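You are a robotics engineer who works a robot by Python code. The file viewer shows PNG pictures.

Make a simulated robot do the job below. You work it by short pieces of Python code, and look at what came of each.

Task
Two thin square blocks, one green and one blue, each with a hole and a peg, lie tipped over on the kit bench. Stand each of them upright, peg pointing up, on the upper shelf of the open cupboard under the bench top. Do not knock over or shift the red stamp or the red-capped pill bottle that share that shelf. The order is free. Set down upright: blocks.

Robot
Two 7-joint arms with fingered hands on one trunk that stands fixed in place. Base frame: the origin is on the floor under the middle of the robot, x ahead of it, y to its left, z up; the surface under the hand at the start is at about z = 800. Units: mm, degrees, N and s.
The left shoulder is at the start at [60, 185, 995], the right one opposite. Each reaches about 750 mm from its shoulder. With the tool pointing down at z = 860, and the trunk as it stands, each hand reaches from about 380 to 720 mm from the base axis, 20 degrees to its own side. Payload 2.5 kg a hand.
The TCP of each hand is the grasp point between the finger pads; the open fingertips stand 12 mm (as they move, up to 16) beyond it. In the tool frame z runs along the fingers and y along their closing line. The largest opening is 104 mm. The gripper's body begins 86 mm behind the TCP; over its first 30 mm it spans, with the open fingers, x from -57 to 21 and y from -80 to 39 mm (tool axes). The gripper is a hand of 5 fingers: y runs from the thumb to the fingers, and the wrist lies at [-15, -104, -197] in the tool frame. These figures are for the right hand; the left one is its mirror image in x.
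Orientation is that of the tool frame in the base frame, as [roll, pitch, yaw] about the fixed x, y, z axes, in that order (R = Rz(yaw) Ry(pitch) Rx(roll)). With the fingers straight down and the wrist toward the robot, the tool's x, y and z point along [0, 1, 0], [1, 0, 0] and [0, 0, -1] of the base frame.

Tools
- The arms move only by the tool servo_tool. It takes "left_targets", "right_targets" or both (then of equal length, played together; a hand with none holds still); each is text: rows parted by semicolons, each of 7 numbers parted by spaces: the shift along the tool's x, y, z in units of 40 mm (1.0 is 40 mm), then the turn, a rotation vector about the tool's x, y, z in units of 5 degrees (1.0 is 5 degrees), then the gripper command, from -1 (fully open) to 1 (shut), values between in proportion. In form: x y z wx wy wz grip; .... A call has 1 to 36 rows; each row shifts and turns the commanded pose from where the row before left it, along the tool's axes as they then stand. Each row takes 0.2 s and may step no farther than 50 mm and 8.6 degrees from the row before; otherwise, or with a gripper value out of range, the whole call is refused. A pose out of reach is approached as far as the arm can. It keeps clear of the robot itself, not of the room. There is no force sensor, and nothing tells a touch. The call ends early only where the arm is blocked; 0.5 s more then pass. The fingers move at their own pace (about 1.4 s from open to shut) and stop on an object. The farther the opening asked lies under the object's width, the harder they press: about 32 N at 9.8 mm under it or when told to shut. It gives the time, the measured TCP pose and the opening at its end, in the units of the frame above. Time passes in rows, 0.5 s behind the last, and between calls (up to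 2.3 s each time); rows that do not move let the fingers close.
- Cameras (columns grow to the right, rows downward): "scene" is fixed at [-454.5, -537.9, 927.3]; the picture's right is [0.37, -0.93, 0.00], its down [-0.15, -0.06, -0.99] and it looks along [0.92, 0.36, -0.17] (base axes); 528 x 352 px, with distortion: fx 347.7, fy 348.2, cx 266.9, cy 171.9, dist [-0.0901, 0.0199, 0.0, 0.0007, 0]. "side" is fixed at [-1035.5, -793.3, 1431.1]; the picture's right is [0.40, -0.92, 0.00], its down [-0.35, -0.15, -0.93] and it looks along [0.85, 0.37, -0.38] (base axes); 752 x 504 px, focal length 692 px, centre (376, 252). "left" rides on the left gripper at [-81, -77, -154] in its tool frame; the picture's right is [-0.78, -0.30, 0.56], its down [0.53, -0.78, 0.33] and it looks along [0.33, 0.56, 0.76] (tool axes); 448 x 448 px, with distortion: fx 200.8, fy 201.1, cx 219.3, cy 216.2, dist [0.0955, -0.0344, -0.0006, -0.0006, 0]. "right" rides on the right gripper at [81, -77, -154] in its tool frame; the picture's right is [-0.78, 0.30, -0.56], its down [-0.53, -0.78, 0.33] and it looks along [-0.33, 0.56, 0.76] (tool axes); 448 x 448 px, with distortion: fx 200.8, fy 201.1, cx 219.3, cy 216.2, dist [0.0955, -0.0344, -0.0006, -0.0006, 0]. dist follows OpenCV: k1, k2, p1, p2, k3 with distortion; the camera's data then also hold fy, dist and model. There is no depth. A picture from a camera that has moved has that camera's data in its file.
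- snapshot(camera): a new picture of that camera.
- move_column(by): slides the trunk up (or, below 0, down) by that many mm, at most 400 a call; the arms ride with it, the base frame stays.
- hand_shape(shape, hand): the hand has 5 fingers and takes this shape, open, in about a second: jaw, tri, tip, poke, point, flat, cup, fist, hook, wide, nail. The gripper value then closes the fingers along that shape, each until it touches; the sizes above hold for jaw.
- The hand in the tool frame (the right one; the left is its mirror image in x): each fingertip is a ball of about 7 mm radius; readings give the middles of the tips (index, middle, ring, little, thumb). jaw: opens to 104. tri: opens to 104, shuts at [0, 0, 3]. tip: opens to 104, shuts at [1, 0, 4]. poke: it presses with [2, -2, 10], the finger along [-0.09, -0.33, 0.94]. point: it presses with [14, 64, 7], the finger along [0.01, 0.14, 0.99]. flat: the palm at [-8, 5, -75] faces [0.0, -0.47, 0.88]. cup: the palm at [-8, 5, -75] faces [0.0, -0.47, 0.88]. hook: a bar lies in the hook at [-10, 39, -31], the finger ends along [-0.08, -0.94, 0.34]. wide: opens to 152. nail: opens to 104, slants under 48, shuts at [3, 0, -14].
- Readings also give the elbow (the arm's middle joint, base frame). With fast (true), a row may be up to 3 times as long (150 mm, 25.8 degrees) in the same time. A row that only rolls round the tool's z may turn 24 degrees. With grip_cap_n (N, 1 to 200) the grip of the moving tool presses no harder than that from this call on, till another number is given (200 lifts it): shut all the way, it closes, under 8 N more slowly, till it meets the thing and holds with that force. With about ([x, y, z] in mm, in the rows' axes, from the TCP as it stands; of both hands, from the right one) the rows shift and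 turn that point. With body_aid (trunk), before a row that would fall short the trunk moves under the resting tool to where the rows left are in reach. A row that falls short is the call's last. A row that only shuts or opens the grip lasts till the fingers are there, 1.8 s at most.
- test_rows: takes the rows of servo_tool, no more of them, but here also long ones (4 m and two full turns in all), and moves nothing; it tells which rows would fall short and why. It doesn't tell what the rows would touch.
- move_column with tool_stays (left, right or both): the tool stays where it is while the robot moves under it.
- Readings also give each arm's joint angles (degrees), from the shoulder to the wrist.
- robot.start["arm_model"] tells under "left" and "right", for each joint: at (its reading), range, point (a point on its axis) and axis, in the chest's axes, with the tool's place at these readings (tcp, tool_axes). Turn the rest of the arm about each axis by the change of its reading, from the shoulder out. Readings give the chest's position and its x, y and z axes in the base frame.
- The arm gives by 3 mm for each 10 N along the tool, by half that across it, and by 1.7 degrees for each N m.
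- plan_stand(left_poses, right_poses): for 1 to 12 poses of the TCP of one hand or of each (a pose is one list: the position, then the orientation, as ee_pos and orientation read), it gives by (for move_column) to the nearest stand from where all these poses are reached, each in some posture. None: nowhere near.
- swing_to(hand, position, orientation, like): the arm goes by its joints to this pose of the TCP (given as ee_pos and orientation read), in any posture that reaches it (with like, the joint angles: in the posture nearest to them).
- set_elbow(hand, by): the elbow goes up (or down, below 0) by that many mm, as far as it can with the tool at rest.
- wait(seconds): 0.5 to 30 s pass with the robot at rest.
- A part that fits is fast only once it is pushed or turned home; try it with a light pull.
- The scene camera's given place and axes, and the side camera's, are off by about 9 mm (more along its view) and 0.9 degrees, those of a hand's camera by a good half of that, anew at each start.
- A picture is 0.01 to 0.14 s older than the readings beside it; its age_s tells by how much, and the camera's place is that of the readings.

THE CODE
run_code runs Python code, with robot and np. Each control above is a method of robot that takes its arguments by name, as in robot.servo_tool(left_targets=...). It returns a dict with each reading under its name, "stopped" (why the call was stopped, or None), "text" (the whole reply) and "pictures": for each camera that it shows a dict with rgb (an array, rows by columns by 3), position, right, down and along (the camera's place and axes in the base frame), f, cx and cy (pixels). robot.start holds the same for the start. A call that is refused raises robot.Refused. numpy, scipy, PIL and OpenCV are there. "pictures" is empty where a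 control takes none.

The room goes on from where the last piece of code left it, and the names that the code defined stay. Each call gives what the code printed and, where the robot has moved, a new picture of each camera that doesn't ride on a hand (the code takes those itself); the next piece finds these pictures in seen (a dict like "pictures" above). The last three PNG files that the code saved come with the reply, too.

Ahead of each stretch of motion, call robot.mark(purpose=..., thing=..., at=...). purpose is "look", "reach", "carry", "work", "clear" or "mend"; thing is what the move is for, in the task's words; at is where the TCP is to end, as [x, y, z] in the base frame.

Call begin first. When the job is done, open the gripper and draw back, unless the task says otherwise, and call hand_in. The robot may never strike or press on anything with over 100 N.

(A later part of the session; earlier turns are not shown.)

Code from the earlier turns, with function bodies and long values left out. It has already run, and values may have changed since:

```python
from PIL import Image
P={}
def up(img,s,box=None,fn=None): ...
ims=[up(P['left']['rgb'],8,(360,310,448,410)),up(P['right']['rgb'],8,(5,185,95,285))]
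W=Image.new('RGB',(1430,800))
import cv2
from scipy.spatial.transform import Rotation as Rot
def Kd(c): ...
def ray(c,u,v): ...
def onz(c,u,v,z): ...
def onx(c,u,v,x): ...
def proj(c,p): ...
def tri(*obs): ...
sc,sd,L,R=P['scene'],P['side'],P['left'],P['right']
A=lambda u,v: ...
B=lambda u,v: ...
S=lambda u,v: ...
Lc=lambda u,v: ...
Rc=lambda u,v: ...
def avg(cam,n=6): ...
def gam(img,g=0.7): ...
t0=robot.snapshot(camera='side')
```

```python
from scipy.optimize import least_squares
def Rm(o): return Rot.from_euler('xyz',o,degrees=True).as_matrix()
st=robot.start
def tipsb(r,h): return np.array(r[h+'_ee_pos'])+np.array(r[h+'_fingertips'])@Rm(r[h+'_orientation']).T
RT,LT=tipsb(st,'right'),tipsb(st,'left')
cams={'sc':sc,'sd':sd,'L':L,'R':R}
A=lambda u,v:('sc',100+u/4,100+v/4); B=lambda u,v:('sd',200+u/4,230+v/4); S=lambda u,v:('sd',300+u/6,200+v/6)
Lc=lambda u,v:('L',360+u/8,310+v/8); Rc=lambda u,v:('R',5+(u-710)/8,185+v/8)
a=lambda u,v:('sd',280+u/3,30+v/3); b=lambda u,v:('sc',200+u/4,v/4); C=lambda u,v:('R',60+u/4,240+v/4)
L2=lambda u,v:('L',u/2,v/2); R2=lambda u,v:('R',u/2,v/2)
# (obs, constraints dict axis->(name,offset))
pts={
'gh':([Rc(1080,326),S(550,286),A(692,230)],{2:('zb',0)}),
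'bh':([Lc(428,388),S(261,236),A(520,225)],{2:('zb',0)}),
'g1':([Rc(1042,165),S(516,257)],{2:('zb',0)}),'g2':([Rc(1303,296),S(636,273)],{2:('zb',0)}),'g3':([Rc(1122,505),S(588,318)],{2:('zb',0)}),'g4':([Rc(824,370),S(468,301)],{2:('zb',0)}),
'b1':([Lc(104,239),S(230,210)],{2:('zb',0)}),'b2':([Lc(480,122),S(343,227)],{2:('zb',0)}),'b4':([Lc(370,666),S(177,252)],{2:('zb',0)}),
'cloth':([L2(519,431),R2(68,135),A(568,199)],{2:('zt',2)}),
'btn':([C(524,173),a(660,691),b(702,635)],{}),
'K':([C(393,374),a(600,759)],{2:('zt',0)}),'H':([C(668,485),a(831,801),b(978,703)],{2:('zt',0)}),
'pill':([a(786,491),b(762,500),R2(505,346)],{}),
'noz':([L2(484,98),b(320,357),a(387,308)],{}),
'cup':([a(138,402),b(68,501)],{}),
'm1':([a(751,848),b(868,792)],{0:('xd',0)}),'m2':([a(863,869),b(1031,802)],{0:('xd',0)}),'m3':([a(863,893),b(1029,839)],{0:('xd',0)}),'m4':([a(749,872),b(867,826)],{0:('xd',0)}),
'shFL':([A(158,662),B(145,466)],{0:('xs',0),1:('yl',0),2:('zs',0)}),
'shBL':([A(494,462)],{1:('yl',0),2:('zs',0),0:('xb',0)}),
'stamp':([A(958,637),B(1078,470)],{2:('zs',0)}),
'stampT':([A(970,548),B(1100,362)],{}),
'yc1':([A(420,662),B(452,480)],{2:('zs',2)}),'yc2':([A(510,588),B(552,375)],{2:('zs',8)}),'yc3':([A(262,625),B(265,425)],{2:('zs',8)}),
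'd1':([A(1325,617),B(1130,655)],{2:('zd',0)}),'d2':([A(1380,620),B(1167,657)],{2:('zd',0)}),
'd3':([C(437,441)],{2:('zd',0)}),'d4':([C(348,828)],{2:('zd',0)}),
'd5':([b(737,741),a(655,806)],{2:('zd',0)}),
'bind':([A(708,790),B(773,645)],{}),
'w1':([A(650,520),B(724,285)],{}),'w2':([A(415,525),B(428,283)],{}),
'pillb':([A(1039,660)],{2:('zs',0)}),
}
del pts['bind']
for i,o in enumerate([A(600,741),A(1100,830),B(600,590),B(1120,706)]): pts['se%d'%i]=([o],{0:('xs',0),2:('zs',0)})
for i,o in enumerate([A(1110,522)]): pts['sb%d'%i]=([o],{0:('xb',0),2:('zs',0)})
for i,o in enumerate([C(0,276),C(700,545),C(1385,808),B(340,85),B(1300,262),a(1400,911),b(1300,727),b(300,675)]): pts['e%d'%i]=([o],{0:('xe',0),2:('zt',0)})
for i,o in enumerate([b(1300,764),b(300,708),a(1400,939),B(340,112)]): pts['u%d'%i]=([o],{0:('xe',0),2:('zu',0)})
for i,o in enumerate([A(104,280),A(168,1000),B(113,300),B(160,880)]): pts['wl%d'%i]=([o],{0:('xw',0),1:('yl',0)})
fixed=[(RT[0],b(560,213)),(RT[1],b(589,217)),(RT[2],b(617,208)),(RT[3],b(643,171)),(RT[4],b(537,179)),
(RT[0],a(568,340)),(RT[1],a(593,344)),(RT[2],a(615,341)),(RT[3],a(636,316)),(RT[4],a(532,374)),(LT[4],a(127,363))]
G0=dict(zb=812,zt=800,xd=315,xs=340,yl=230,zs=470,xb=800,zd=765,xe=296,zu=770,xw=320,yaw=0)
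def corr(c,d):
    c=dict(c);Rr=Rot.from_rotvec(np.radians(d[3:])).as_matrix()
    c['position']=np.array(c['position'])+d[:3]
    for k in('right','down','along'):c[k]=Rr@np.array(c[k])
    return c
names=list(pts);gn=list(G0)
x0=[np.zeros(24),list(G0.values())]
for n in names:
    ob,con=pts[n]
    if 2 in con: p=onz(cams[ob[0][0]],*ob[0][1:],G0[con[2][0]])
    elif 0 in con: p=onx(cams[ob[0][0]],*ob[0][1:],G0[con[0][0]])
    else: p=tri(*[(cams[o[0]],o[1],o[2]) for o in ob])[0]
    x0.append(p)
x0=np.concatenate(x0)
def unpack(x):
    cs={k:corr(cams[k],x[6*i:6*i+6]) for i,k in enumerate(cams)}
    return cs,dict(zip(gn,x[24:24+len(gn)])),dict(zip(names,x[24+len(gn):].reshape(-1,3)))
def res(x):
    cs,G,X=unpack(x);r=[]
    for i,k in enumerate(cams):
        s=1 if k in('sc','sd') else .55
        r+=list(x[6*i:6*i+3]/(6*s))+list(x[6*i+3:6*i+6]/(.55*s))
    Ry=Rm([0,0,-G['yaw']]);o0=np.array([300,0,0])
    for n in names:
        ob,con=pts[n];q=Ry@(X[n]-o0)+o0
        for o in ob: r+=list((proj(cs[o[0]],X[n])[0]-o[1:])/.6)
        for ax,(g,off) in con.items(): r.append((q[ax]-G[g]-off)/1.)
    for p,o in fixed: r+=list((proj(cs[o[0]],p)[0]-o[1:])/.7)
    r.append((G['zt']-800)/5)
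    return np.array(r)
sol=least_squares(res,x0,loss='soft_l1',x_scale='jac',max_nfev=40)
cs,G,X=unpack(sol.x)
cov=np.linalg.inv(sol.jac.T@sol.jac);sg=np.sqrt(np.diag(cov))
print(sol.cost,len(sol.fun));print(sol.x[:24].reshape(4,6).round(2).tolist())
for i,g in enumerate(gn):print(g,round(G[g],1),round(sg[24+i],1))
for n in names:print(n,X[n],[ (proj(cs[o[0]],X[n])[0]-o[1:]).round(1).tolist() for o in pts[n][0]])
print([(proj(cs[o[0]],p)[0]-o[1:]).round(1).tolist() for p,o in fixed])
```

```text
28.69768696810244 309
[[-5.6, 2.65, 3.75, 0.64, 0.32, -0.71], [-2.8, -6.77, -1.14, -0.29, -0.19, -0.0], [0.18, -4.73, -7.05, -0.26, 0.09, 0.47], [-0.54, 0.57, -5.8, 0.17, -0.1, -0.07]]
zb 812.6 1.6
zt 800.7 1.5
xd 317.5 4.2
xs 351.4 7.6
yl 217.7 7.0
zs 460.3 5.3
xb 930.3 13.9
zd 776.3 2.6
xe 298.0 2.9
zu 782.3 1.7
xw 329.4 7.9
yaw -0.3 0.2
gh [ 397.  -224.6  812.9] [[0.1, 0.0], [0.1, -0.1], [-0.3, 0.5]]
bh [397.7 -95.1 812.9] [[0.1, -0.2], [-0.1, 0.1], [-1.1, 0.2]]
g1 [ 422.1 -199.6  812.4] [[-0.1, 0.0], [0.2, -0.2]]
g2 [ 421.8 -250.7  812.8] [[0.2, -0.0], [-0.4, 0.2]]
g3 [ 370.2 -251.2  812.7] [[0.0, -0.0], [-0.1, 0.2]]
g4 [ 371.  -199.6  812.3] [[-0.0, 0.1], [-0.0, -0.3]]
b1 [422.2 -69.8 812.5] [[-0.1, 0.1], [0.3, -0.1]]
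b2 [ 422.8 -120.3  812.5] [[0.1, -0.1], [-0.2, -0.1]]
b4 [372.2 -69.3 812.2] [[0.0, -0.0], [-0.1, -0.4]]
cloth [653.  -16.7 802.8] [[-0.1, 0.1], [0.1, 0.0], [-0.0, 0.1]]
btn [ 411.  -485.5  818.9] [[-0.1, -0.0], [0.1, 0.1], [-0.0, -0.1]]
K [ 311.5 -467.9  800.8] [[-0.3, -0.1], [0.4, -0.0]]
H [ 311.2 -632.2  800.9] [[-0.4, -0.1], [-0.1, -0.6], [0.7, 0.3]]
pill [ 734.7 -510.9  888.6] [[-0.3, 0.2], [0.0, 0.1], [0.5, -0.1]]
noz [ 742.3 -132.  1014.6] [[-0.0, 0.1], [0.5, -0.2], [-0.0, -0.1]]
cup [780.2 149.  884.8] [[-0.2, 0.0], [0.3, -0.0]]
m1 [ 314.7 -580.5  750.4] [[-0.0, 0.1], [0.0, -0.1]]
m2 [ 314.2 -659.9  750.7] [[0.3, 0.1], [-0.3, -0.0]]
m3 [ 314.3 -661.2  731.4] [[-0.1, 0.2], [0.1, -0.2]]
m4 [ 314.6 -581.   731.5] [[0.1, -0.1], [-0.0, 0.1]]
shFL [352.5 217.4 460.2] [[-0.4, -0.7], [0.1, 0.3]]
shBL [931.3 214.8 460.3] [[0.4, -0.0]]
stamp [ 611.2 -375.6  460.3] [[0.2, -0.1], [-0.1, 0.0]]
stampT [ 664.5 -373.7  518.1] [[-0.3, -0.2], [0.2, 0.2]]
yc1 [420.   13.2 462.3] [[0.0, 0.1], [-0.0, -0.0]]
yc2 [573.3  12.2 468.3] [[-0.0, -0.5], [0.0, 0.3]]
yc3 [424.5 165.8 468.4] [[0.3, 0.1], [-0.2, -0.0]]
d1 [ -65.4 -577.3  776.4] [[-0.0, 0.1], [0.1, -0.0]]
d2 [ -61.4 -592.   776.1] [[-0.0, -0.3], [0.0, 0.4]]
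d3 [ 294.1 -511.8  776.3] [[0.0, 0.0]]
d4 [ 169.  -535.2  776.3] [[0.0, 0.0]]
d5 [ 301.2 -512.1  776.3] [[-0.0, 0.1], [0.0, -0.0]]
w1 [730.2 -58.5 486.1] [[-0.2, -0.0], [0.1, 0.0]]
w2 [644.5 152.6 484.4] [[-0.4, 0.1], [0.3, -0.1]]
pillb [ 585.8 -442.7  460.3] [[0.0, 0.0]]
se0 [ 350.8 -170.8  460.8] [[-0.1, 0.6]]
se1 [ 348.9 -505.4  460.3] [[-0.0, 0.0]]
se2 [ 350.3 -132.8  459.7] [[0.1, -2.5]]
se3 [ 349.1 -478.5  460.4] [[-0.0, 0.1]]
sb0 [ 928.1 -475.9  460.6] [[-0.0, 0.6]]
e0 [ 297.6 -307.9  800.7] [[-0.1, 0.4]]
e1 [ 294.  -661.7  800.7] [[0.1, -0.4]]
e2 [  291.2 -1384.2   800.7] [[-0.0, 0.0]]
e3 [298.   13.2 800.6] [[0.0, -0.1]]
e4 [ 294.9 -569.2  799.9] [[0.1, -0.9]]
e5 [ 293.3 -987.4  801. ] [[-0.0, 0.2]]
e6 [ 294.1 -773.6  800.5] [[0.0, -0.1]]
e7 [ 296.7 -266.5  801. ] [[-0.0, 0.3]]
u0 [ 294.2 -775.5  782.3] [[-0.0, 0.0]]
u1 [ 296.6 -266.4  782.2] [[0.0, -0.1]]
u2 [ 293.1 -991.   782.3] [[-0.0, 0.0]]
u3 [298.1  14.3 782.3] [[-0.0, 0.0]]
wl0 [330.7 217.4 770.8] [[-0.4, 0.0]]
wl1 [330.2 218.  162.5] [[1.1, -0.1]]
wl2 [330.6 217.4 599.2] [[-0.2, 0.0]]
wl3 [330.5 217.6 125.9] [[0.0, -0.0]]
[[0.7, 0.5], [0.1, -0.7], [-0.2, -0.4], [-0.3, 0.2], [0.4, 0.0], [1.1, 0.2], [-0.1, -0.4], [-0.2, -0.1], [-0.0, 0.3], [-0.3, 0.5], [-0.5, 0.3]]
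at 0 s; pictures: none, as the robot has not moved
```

```python
AM=st['arm_model']
def chest(r): return np.array(r['chest position']),np.array(r['chest axes']).T
def rotm(ax,th):
    x,y,z=ax;K=np.array([[0,-z,y],[z,0,-x],[-y,x,0]]);return np.eye(3)+np.sin(th)*K+(1-np.cos(th))*K@K
def fk(q,h='right',ch=None):
    m=AM[h];cp,cR=ch if ch is not None else CH
    Rr=cR.copy();t=cp.copy();pt=[];axs=[]
    for i in range(7):
        ax=np.array(m['axis'][i]);ax=ax/np.linalg.norm(ax);p=np.array(m['point'][i])
        pt.append(Rr@p+t);axs.append(Rr@ax)
        Ri=rotm(ax,np.radians(q[i]-m['at'][i]));t=t+Rr@(p-Ri@p);Rr=Rr@Ri
    return Rr@np.array(m['tcp'])+t,Rr@np.array(m['tool_axes']).T,np.array(pt),np.array(axs)
CH=chest(st)
q0=np.array(st['right_joint angles'])
p,Rr,pt,ax=fk(q0);print(p,Rr.round(3).tolist(),pt)
print(fk(st['left_joint angles'],'left')[2])
lim=np.array(AM['right']['range'])
def jac(q,ch=None):
    p,Rr,pt,ax=fk(q,ch=ch);return p,Rr,np.vstack([np.cross(ax,p-pt).T/300,ax.T]),pt
def ik(q,pT,RT_,ch=None,it=60,W=None):
    q=np.array(q,float)
    for k in range(it):
        p,Rr,J,pt=jac(q,ch)
        e=np.r_[(pT-p)/300,Rot.from_matrix(RT_@Rr.T).as_rotvec()]
        if np.linalg.norm(e)<1e-4:break
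        dq=J.T@np.linalg.solve(J@J.T+1e-4*np.eye(6),e)
        dq*=min(1,.3/np.abs(dq).max())
        q=np.clip(q+np.degrees(dq),lim[:,0],lim[:,1])
    return q,np.linalg.norm(e)
def Rgrasp(al):
    al=np.radians(al);return np.array([[0,np.cos(al),-np.sin(al)],[1,0,0],[0,-np.sin(al),-np.cos(al)]]).T
def Rplace(al,psi):
    al=np.radians(al);return Rm([0,0,psi])@np.array([[np.sin(al),0,np.cos(al)],[0,-1,0],[np.cos(al),0,-np.sin(al)]]).T
def sols(pT,RT_,ch=None,n=40):
    rng=np.random.default_rng(0);out=[]
    for i in range(n):
        q,e=ik(rng.uniform(lim[:,0],lim[:,1])*.8,np.array(pT,float),RT_,ch)
        if e<1e-3: out.append(q)
    out.sort(key=lambda q:fk(q,ch=ch)[2][3][2])
    for q in out: print(q.round(0),fk(q,ch=ch)[2][3].round(0))
for nm,pT,RT_ in [('green',[397,-215,815],Rgrasp(35)),('blue',[397,-85,815],Rgrasp(35)),('place',[430,-200,497],Rplace(35,35))]:
    print(nm);sols(pT,RT_)
    print(robot.plan_stand(right_poses=[list(pT)+list(Rot.from_matrix(RT_).as_euler('xyz',degrees=True))])['text'])
up(gam(P['side']['rgb']),3,(70,30,330,504),'a.png')
```

```text
[ 373.2 -394.  1081.7] [[0.001, 1.0, 0.003], [1.0, -0.001, -0.001], [-0.001, 0.003, -1.0]] [[  58.4 -124.2  995.9]
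 [  58.3 -184.4  995.9]
 [  55.1 -257.1 1031.6]
 [  63.8 -422.3 1125.3]
 [ 127.4 -430.4 1179.5]
 [ 268.  -408.6 1278.6]
 [ 301.3 -408.8 1234.7]]
[[  58.5  125.4  996. ]
 [  58.5  185.6  996. ]
 [ 139.2  186.1 1002.9]
 [ 326.4  173.5 1033.5]
 [ 369.   125.9 1088. ]
 [ 418.9   14.2 1210.8]
 [ 452.2   14.2 1167. ]]
green
[ 23.  -8. -15. 133. 137. 115. 150.] [ 180. -144.  757.]
[  23.   -8.  -15.  133.  -43. -115.  -30.] [ 180. -144.  757.]
[  23.   -8.  -15.  133.  -43. -115.  -30.] [ 180. -144.  757.]
[  23.   -8.  -15.  133.  -43. -115.  -30.] [ 180. -144.  757.]
[  22.  -10.  -14.  133.  -45. -113.  -32.] [ 177. -132.  758.]
[ 110.   43. -114.  133.   54. -102.   76.] [ 258. -357. 1058.]
[-66. 138.  61. 133.  55. -99.  78.] [ 257. -351. 1074.]
[-66. 138.  61. 133.  55. -99.  78.] [ 257. -351. 1074.]
[ -66.  138.   61.  133. -125.   99. -102.] [ 257. -351. 1074.]
[-51. 147.  45. 133.  61. -86.  86.] [ 250. -320. 1131.]
[ -51.  147.   45.  133. -119.   86.  -93.] [ 250. -320. 1131.]
[-51. 147.  45. 133.  61. -86.  87.] [ 250. -320. 1131.]
[ 130.   32. -137.  133.   62.  -84.   87.] [ 249. -315. 1138.]
by: 0.0
blue
[  99.   15. -101.  117.   61. -115.   85.] [ 322. -233. 1035.]
[  99.   15. -101.  117.   61. -115.   85.] [ 322. -233. 1035.]
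[  99.   15. -101.  117.   61. -115.   85.] [ 322. -233. 1035.]
[  99.   15. -101.  117. -119.  115.  -95.] [ 322. -233. 1035.]
[ 102.   14. -104.  117.   63. -112.   87.] [ 320. -231. 1048.]
[ 122.    6. -121.  117.   77.  -92.   94.] [ 294. -196. 1129.]
by: -100.0
place
[ -14.   -2.    9.   77. -122.    2. -172.] [  14. -177.  729.]
[ -14.   -2.    9.   77. -122.    2. -172.] [  14. -177.  729.]
[ -14.   -2.    9.   77. -122.    2. -172.] [  14. -177.  729.]
[-14.  -1.   8.  77.  29.  -1.  38.] [  13. -181.  729.]
[ -14.   -1.    7.   77. -164.    1. -128.] [  13. -182.  729.]
[ -14.   -1.    7.   77. -164.    1. -128.] [  13. -182.  729.]
[-14.  -1.   7.  77. -13.  -1.  81.] [  13. -184.  729.]
[ -13.   -5.   12.   77. -106.    4.  169.] [  16. -167.  729.]
[-14.   2.   3.  77. 107.   4. -35.] [  12. -197.  729.]
[-14.   4.   1.  77. 103.   5. -29.] [  12. -203.  730.]
[-14.   5.  -1.  77. -78.  -6. 154.] [  12. -209.  730.]
[-11. -12.  22.  77.  78. -12. -25.] [  26. -137.  731.]
[-14.  10.  -7.  77. -79. -11. 160.] [  14. -227.  732.]
[ -7. -19.  34.  77.  75. -21. -32.] [  44. -106.  737.]
[  -4.  -23.   42.   77. -108.   25.  144.] [ 57. -91. 742.]
[ -4. -23.  42.  77.  72. -25. -36.] [ 57. -91. 742.]
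[-10.  23. -26.  77. -72. -25. 172.] [  33. -282.  745.]
[ -4.  31. -41.  77. 113.  35.  -1.] [  57. -311.  757.]
[  51.  -22.  141.   77. -149.   70.  100.] [249. -96. 825.]
[  49.   33. -134.   77.  -30.  -71. -142.] [ 225. -319.  830.]
[ 54. -18. 147.  77.  27. -73. -84.] [ 259. -109.  830.]
[  49.   33. -134.   77.  -29.  -71. -142.] [ 226. -318.  830.]
by: -100.0
at 0 s; pictures: scene, side, a.png
```

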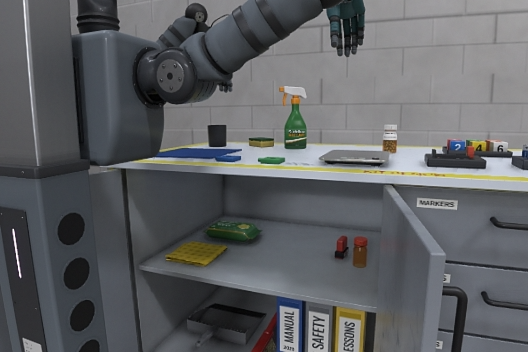

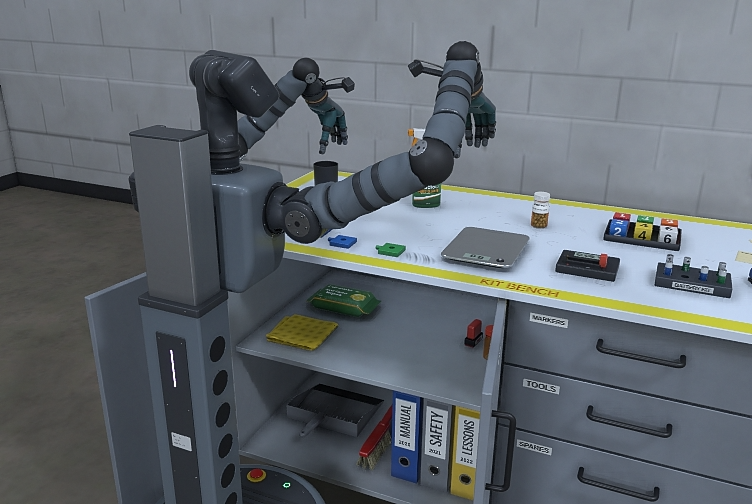

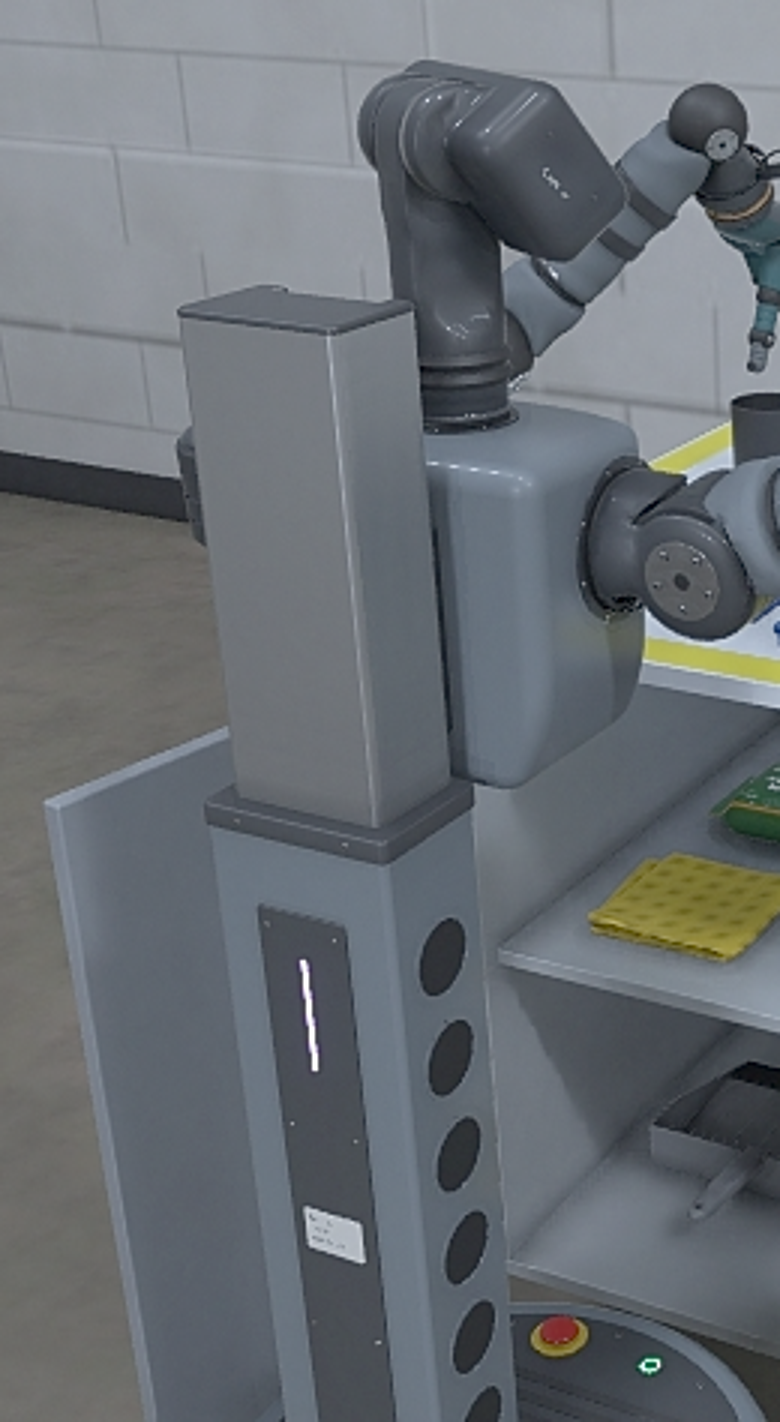

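```python
def nullwalk(q,pT,RT_,ch=None,step=6,n=70):
    out=[q.copy()]
    for sgn in(1,-1):
        qq=q.copy();prev=None;o=[]
        for i in range(n):
            J=jac(qq,ch)[2];v=np.linalg.svd(J)[2][-1]
            if prev is None:
                v=v*sgn*np.sign(v[np.argmax(abs(v))])
            elif v@prev<0:v=-v
            prev=v
            qn=qq+v*step
            if (qn<lim[:,0]).any() or (qn>lim[:,1]).any():break
            qn,e=ik(qn,pT,RT_,ch)
            if e>1e-3:break
            qq=qn;o.append(qq.copy())
        out=out+o if sgn==1 else o[::-1]+out
    return out
for al in(25,35):
  for dz in(0,80,160,240):
    ch=(CH[0]+[0,0,dz],CH[1])
    for nm,pT in[('g',[397,-210,815]),('b',[397,-80,815])]:
        pT=np.array(pT,float)
        q,e=ik([90,30,-95,110,55,-95,75],pT,Rgrasp(al),ch,it=150)
        if e>1e-3: print(al,dz,nm,'none');continue
        w=nullwalk(q,pT,Rgrasp(al),ch)
        mg=[min((x-lim[:,0]).min(),(lim[:,1]-x).min()) for x in w];k=int(np.argmax(mg))
        lo=min(w,key=lambda x:fk(x,ch=ch)[2][3][2])
        print(al,dz,nm,'best',w[k].round(0),fk(w[k],ch=ch)[2][3].round(0),'m',round(mg[k]),'| low',lo.round(0),fk(lo,ch=ch)[2][3].round(0))
def ony(c,u,v,y):
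    o,r=ray(c,u,v);return o+r*(y-o[1])/r[1]
for uv in [(163,110),(160,150),(145,162),(95,165),(100,32),(150,42)]: print(uv,ony(cs['sc'],*uv,-115))
for uv in [(640,450),(645,640),(625,715),(520,785),(530,470)]: print(uv,ony(cs['sd'],70+uv[0]/3,30+uv[1]/3,-115))
print('left door',onz(cs['sd'],70+50/3,30+803/3,776))
for uv in [(160,937),(300,950),(430,1000),(500,1090)]: print('base',onz(cs['sd'],200+uv[0]/4,230+uv[1]/4,240))
```

```text
25 0 g best [ 122.   47. -125.  135.   58.  -87.   80.] [ 230. -371. 1091.] m 9 | low [  69.   51.  -66.  135.   41. -115.   57.] [ 235. -381.  937.]
25 0 b best [ 118.   16. -115.  121.   72.  -91.   96.] [ 296. -240. 1113.] m 23 | low [  92.   21.  -91.  121.   55. -115.   84.] [ 317. -265. 1005.]
25 80 g best [ 101.   47. -123.  132.   40.  -89.   85.] [ 253. -371. 1104.] m 12 | low [  10.   -1.  -11.  132.  -26. -104.  -12.] [ 122. -177.  813.]
25 80 b best [ 104.   13. -121.  119.   58.  -91.  103.] [ 320. -227. 1133.] m 24 | low [  74.   22.  -92.  119.   35. -115.   80.] [ 306. -266. 1003.]
25 160 g best [  87.   43. -126.  123.   27.  -85.   91.] [ 266. -357. 1133.] m 21 | low [ -2.   2. -12. 123. -26. -86.  -3.] [  69. -190.  885.]
25 160 b best [  88.   12. -124.  111.   44.  -92.  103.] [ 325. -225. 1135.] m 23 | low [  7.  -5. -36. 111. -39. -96.  15.] [ 107. -149.  892.]
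25 240 g best [  4.  27. -36. 110. -16. -80.  33.] [  92. -299.  993.] m 34 | low [ -7.   3. -12. 110. -28. -69.   6.] [  45. -194.  966.]
25 240 b best [ 10.   5. -46.  98. -31. -89.  35.] [ 118. -195.  972.] m 26 | low [  3.  -2. -37.  98. -39. -83.  27.] [  91. -164.  968.]
35 0 g best [ 109.   42. -113.  133.   54. -103.   77.] [ 262. -352. 1058.] m 11 | low [  92.   45.  -95.  133.   46. -113.   68.] [ 262. -363. 1001.]
35 0 b best [ 124.    3. -123.  116.   79.  -89.   95.] [ 289. -184. 1138.] m 24 | low [  99.   13. -101.  116.   61. -115.   85.] [ 323. -228. 1036.]
35 80 g best [  98.   38. -122.  129.   41.  -99.   85.] [ 280. -339. 1097.] m 15 | low [  62.   44.  -82.  129.   21. -114.   59.] [ 241. -360.  980.]
35 80 b best [ 106.    2. -126.  113.   65.  -93.  101.] [ 321. -180. 1141.] m 21 | low [  86.   12. -107.  113.   47. -113.   88.] [ 325. -224. 1053.]
35 160 g best [  1.   8. -23. 119. -34. -90.   5.] [  81. -215.  888.] m 25 | low [ -2.   2. -19. 119. -38. -86.  -2.] [  70. -186.  885.]
35 160 b best [  89.    2. -128.  104.   51.  -95.  102.] [ 329. -179. 1141.] m 19 | low [  60.   14.  -97.  104.   19. -115.   74.] [ 288. -232. 1021.]
35 240 g best [ -1.  14. -29. 105. -34. -79.  21.] [  73. -240.  971.] m 36 | low [ -6.   2. -18. 105. -41. -71.   9.] [  50. -186.  965.]
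35 240 b best [ 11.   0. -49.  90. -41. -92.  33.] [ 123. -170.  973.] m 23 | low [  7.  -4. -42.  90. -47. -88.  28.] [ 105. -152.  971.]
(163, 110) [  90.7 -115.   939.7]
(160, 150) [  74.9 -115.   865. ]
(145, 162) [  30.7 -115.   848.2]
(95, 165) [ -81.1 -115.   859.1]
(100, 32) [ -52.7 -115.  1056. ]
(150, 42) [  62.4 -115.  1060.4]
(640, 450) [  93.5 -115.  1047.9]
(645, 640) [  88.6 -115.   916.3]
(625, 715) [  58.6 -115.   873. ]
(520, 785) [ -66.9 -115.   875.5]
(530, 470) [ -33.4 -115.  1069.1]
left door [-54.7 297.1 776. ]
base [161.9  96.1 240. ]
base [187.6   6.4 240. ]
base [179.7 -93.  240. ]
base [ 126.6 -169.8  240. ]
at 0 s; pictures: none, as the robot has not moved
```

```python
def show(r):
    for k in ['stopped','time','right_ee_pos','right_orientation','right_width','right_fingertips','right_joint angles','right_elbow','chest position','left_ee_pos']:
        print(k,r.get(k))
robot.mark(purpose='reach',thing='green block',at=[397,-210,815])
r=robot.hand_shape(shape='tip',hand='right');show(r)
H={c:robot.snapshot(camera=c)['pictures'][c] for c in['scene','side','right']};rH=r
r=robot.move_column(by=240,tool_stays='right');show(r)
ims=[up(gam(H['scene']['rgb']),10,(315,0,385,65)),up(gam(H['side']['rgb']),8,(440,80,520,160))]
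W=Image.new('RGB',(1350,650));W.paste(ims[0],(0,0));W.paste(ims[1],(710,0));W.save('a.png')
up(gam(H['right']['rgb']),2,None,'b.png')
```

```text
stopped None
time 0.9
right_ee_pos [377.5, -398.0, 1078.1]
right_orientation [-179.9, -0.1, 90.0]
right_width 103.3
right_fingertips [[-0.3, 58.1, 3.4], [-8.6, -3.5, -42.0], [-25.0, -7.1, -50.0], [-35.7, -8.6, -56.2], [-0.3, -58.6, 2.6]]
right_joint angles [5.3, 116.1, 30.1, 83.9, 112.3, -88.1, 7.2]
right_elbow [66.9, -421.5, 1126.1]
chest position [1.8, -1.5, 996.0]
left_ee_pos [529.0, -2.7, 1011.1]
stopped None
time 5.1
right_ee_pos [380.2, -396.9, 1077.1]
right_orientation [-179.9, -0.1, 90.0]
right_width 104.2
right_fingertips [[0.0, 58.3, 2.0], [-8.9, -4.0, -47.4], [-24.9, -8.5, -54.4], [-37.1, -8.0, -61.9], [-0.3, -60.2, 2.7]]
right_joint angles [2.0, 59.2, 34.6, 116.6, 65.7, -97.0, 7.2]
right_elbow [82.3, -424.1, 1108.5]
chest position [5.0, -2.2, 1234.0]
left_ee_pos [528.5, -4.2, 1250.5]
at 5 s; pictures: scene, side, a.png, b.png
```

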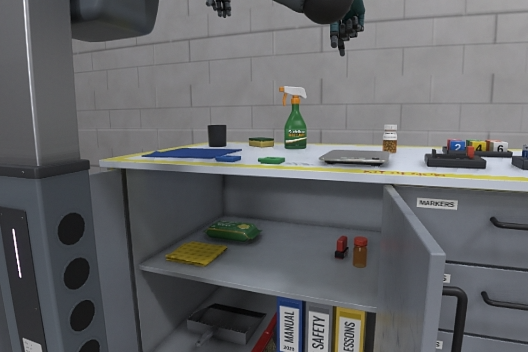

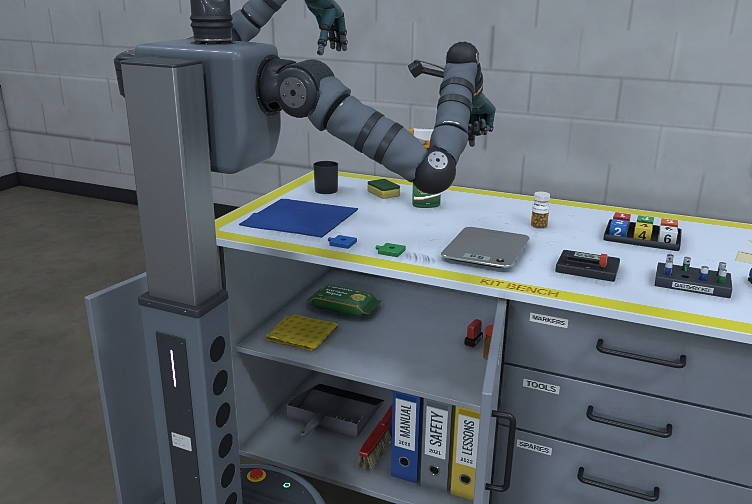

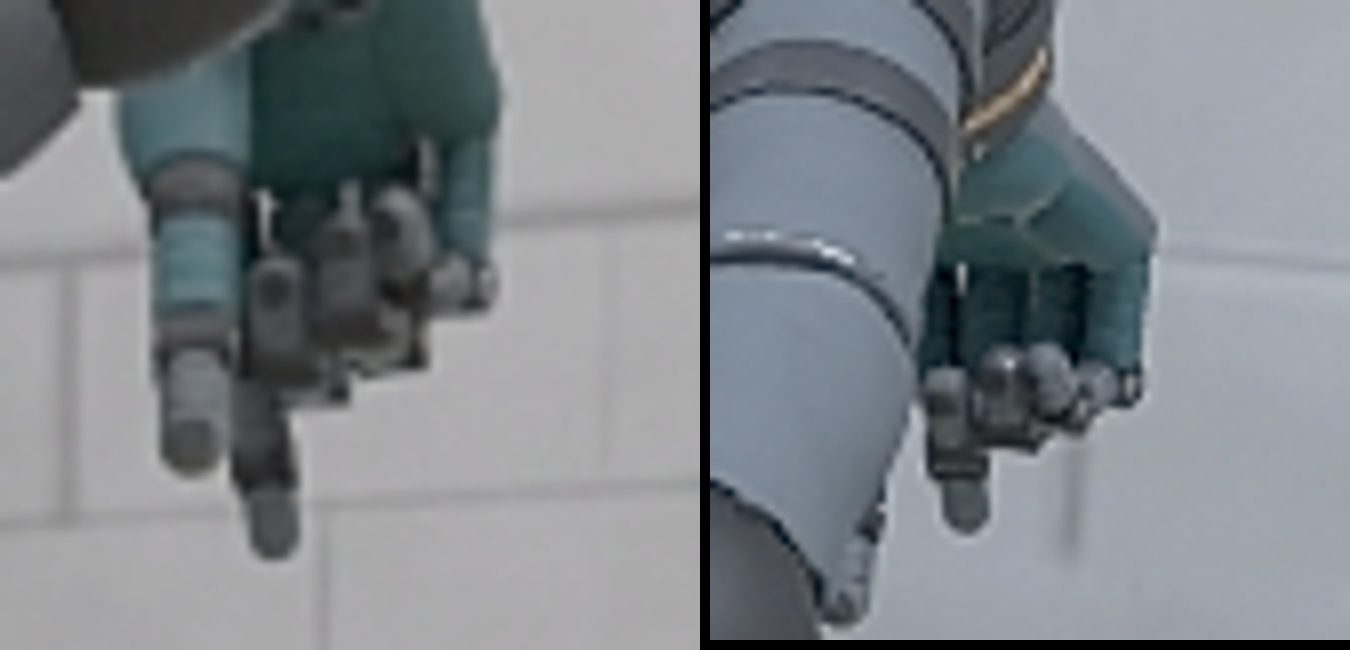

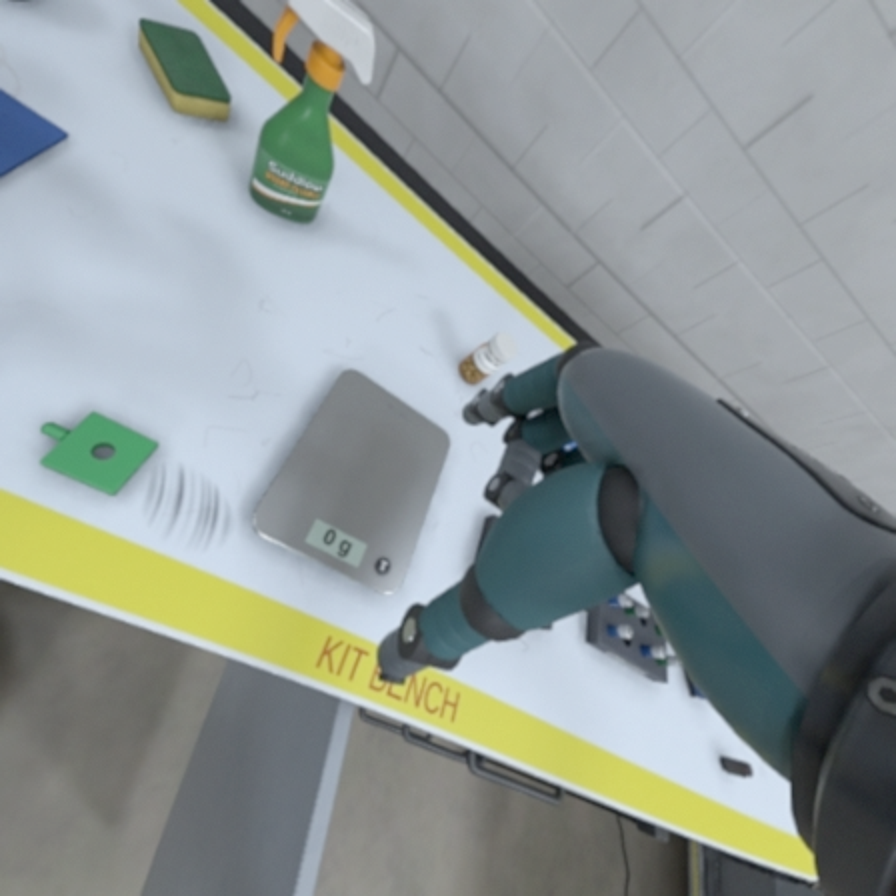

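```python
from scipy.spatial.transform import Slerp
from scipy.interpolate import PchipInterpolator
def pose(r): return np.array(r['right_ee_pos'],float),Rm(r['right_orientation'])
def gv(w): return float(np.clip(1-2*w/104,-1,1))
def rows_from(p0,R0,seq):
    out=[];p,Rr=p0,R0
    for pn,Rn,g in seq:
        d=Rr.T@(pn-p)/40;w=np.degrees(Rot.from_matrix(Rr.T@Rn).as_rotvec())/5
        assert np.linalg.norm(d)<1.25 and np.linalg.norm(w)<1.72,(d,w)
        out.append(' '.join('%.4f'%v for v in [*d,*w,g]));p,Rr=pn,Rn
    return '; '.join(out)
def ease(n,a=.25,b=.3):
    t=(np.arange(n)+.5)/n;v=np.minimum(1,np.minimum((t+.03)/a,(1.03-t)/b));return np.cumsum(v)/v.sum()
def bez(P_,t):
    P_=[np.array(x,float) for x in P_]
    while len(P_)>1:P_=[(1-t)*x+t*y for x,y in zip(P_[:-1],P_[1:])]
    return P_[0]
def path(ctrl,R0,R1,g0,g1,n,rs=(0,1),gs=(0,1),a=.25,b=.3):
    tt=np.linspace(0,1,300);pp=np.array([bez(ctrl,t) for t in tt]);s=np.r_[0,np.cumsum(np.linalg.norm(np.diff(pp,axis=0),axis=1))];s/=s[-1]
    sl=Slerp([0,1],Rot.from_matrix([R0,R1]));seq=[]
    for u in ease(n,a,b):
        p=np.array([np.interp(u,s,pp[:,k]) for k in range(3)])
        f=lambda ab:float(np.clip((u-ab[0])/(ab[1]-ab[0]),0,1))
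        seq.append((p,sl(f(rs)).as_matrix(),g0+(g1-g0)*f(gs)))
    return seq
def simq(q,seq,ch,off=0,pr=True):
    Q=[]
    for p,Rr,g in seq:
        q,e=ik(q,p+off,Rr,ch);Q.append(q)
        if pr:pt=fk(q,ch=ch)[2];print(p.round(0),q.round(0),'elb',pt[3].round(0),'wr',pt[5].round(0),round(e,3))
    return Q
cur=r
p0,R0=pose(cur);AL=30;Rg=Rgrasp(AL)
pre=np.array([396.5,-211,862.])
seq=path([p0,[392,-260,990],pre+[0,0,60],pre],R0,Rg,-1,gv(70),12,rs=(0,.9),gs=(.3,.9))
simq(cur['right_joint angles'],seq,chest(cur))
rows=rows_from(p0,R0,seq)
print(robot.test_rows(right_targets=rows)['text'])
```

```text
[ 381. -389. 1072.] [  2.  59.  32. 117.  64. -96.   8.] elb [  83. -422. 1105.] wr [ 277. -401. 1270.] 0.0
[ 382. -373. 1062.] [  1.  59.  29. 122.  60. -95.  12.] elb [  82. -420. 1101.] wr [ 278. -377. 1260.] 0.0
[ 384. -349. 1045.] [  1.  59.  21. 127.  54. -93.  18.] elb [  83. -419. 1100.] wr [ 280. -341. 1242.] 0.0
[ 387. -323. 1026.] [  4.  59.  10. 132.  46. -93.  24.] elb [  90. -418. 1099.] wr [ 282. -304. 1223.] 0.0
[ 389. -299. 1006.] [  9.  58.  -3. 135.  37. -94.  30.] elb [ 104. -413. 1094.] wr [ 284. -267. 1201.] 0.0
[ 391. -276.  985.] [ 14.  54. -16. 135.  26. -97.  33.] elb [ 120. -400. 1080.] wr [ 286. -232. 1178.] 0.0
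[ 393. -255.  962.] [  17.   48.  -27.  134.   15. -100.   34.] elb [ 133. -381. 1061.] wr [ 288. -199. 1152.] 0.0
[ 394. -236.  937.] [  18.   43.  -36.  131.    5. -101.   35.] elb [ 141. -361. 1044.] wr [ 290. -168. 1123.] 0.0
[ 396. -221.  909.] [  19.   39.  -44.  126.   -4. -101.   36.] elb [ 145. -343. 1030.] wr [ 291. -142. 1091.] 0.0
[ 396. -214.  886.] [ 18.  36. -48. 121.  -9. -99.  37.] elb [ 144. -332. 1022.] wr [ 292. -128. 1064.] 0.0
[ 396. -211.  869.] [ 17.  35. -49. 119. -10. -97.  39.] elb [ 141. -330. 1019.] wr [ 292. -126. 1048.] 0.0
[ 396. -211.  862.] [ 16.  35. -49. 117. -11. -95.  39.] elb [ 139. -329. 1018.] wr [ 292. -125. 1040.] 0.0
every row is in reach
right fingertips at the last pose, as now bent (base frame): [[452.0, -211.0, 862.0], [390.0, -194.0, 909.0], [386.0, -204.0, 923.0], [386.0, -211.0, 936.0], [334.0, -211.0, 862.0]]
at 5 s; pictures: scene, side
```

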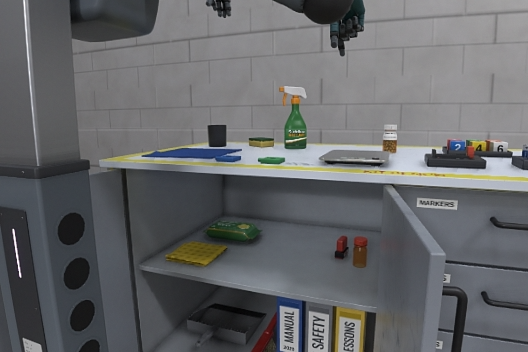

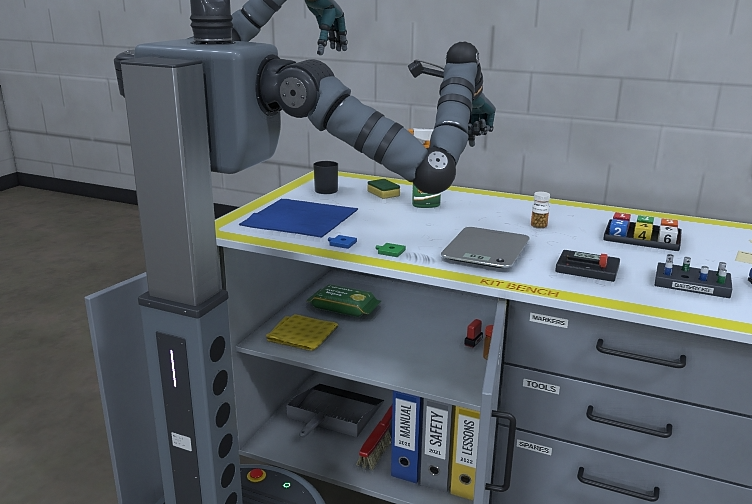

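```python
robot.mark(purpose='reach',thing='green block',at=[397,-213,813])
cur=robot.servo_tool(right_targets=rows);show(cur)
cmd=(seq[-1][0],seq[-1][1])
G1=robot.snapshot(camera='right')['pictures']['right'];rG1=cur
print({k:v for k,v in G1.items() if k!='rgb'})
up(G1['rgb'],2.5,None,'a.png')
print(Rot.from_matrix(Rg).as_euler('xyz',degrees=True),tipsb(cur,'right'))
```

```text
stopped None
time 8.7
right_ee_pos [394.0, -208.8, 863.6]
right_orientation [179.9, 29.9, 90.2]
right_width 67.9
right_fingertips [[1.4, 42.6, 3.6], [-8.9, -4.0, -47.4], [-23.6, -7.1, -55.0], [-36.4, -8.6, -61.6], [0.9, -43.4, 3.2]]
right_joint angles [14.9, 34.8, -48.2, 119.1, -12.1, -96.1, 38.2]
right_elbow [128.8, -329.3, 1013.3]
chest position [4.3, -0.8, 1233.7]
left_ee_pos [529.0, -3.3, 1252.0]
{'position': array([316.3, -62.5, 957.5]), 'right': array([ 0.3, -0.4,  0.9]), 'down': array([-0.8, -0.6, -0. ]), 'along': array([ 0.6, -0.7, -0.5]), 'f': 200.8, 'cx': 219.3, 'cy': 216.2, 'fy': 201.1, 'dist': array([ 0.1, -0. , -0. , -0. ,  0. ]), 'model': 'radial', 'age_s': 0.04}
[180.  30.  90.] [[ 436.6 -209.2  859.8]
 [ 389.9 -192.9  909.1]
 [ 386.8 -201.9  923. ]
 [ 385.3 -209.7  935.1]
 [ 350.6 -209.8  860.3]]
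at 9 s; pictures: scene, side, a.png
```

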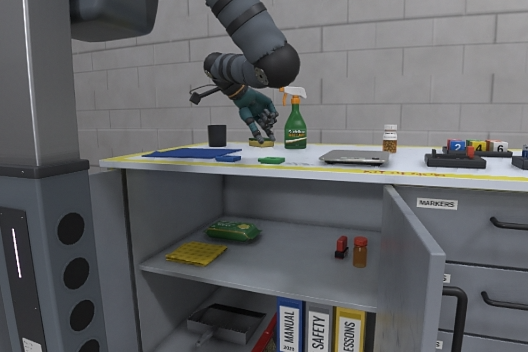

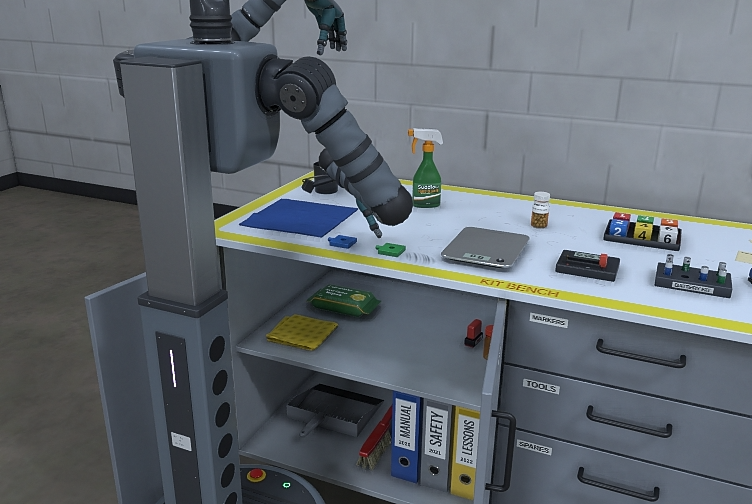

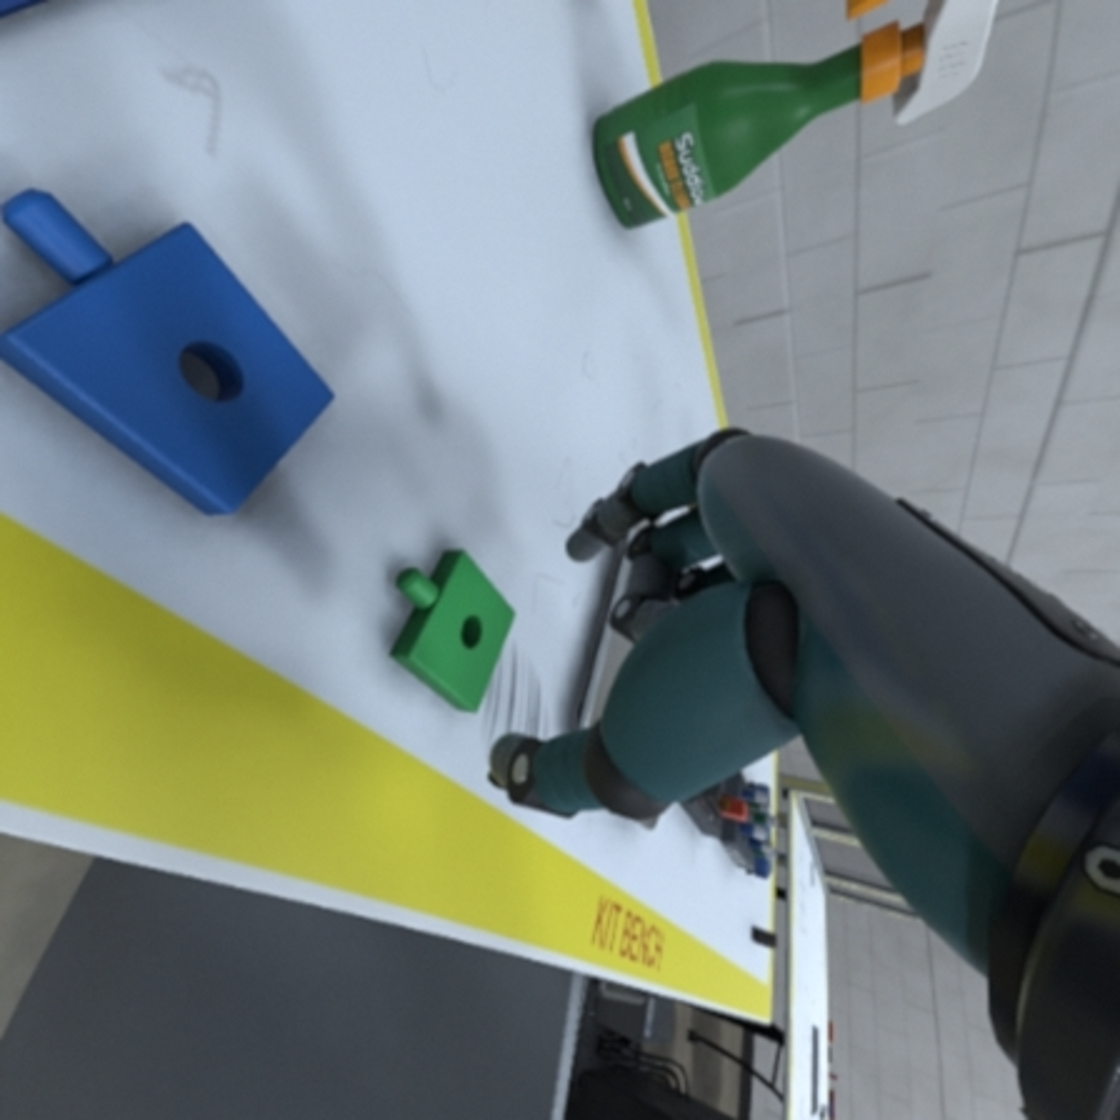

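```python
G1=avg('right',5);SC1=avg('scene',4);SD1=avg('side',3)
up(gam(G1['rgb'],.8),10,(145,195,265,330),'a.png')
up(gam(G1['rgb'],.8),7,(0,65,145,215),'b.png')
ims=[up(gam(SC1['rgb']),12,(235,120,295,175)),up(gam(SD1['rgb']),12,(355,210,415,265))]
W=Image.new('RGB',(1450,660));W.paste(ims[0],(0,0));W.paste(ims[1],(730,0));W.save('c.png')
T=tipsb(cur,'right')
print((proj(G1,T[[0,4]])-[145,195])*10, (proj(cs['sc'],T[[0,4]])-[235,120])*12,(proj(cs['sd'],T[[0,4]])-[355,210])*12+[730,0])
```

```text
[[ 824.5  228.7]
 [ 542.5 1061.3]] [[445.3 228.2]
 [308.  256.5]] [[1178.3  157.8]
 [1014.2  292.6]]
at 9 s; pictures: a.png, b.png, c.png
```

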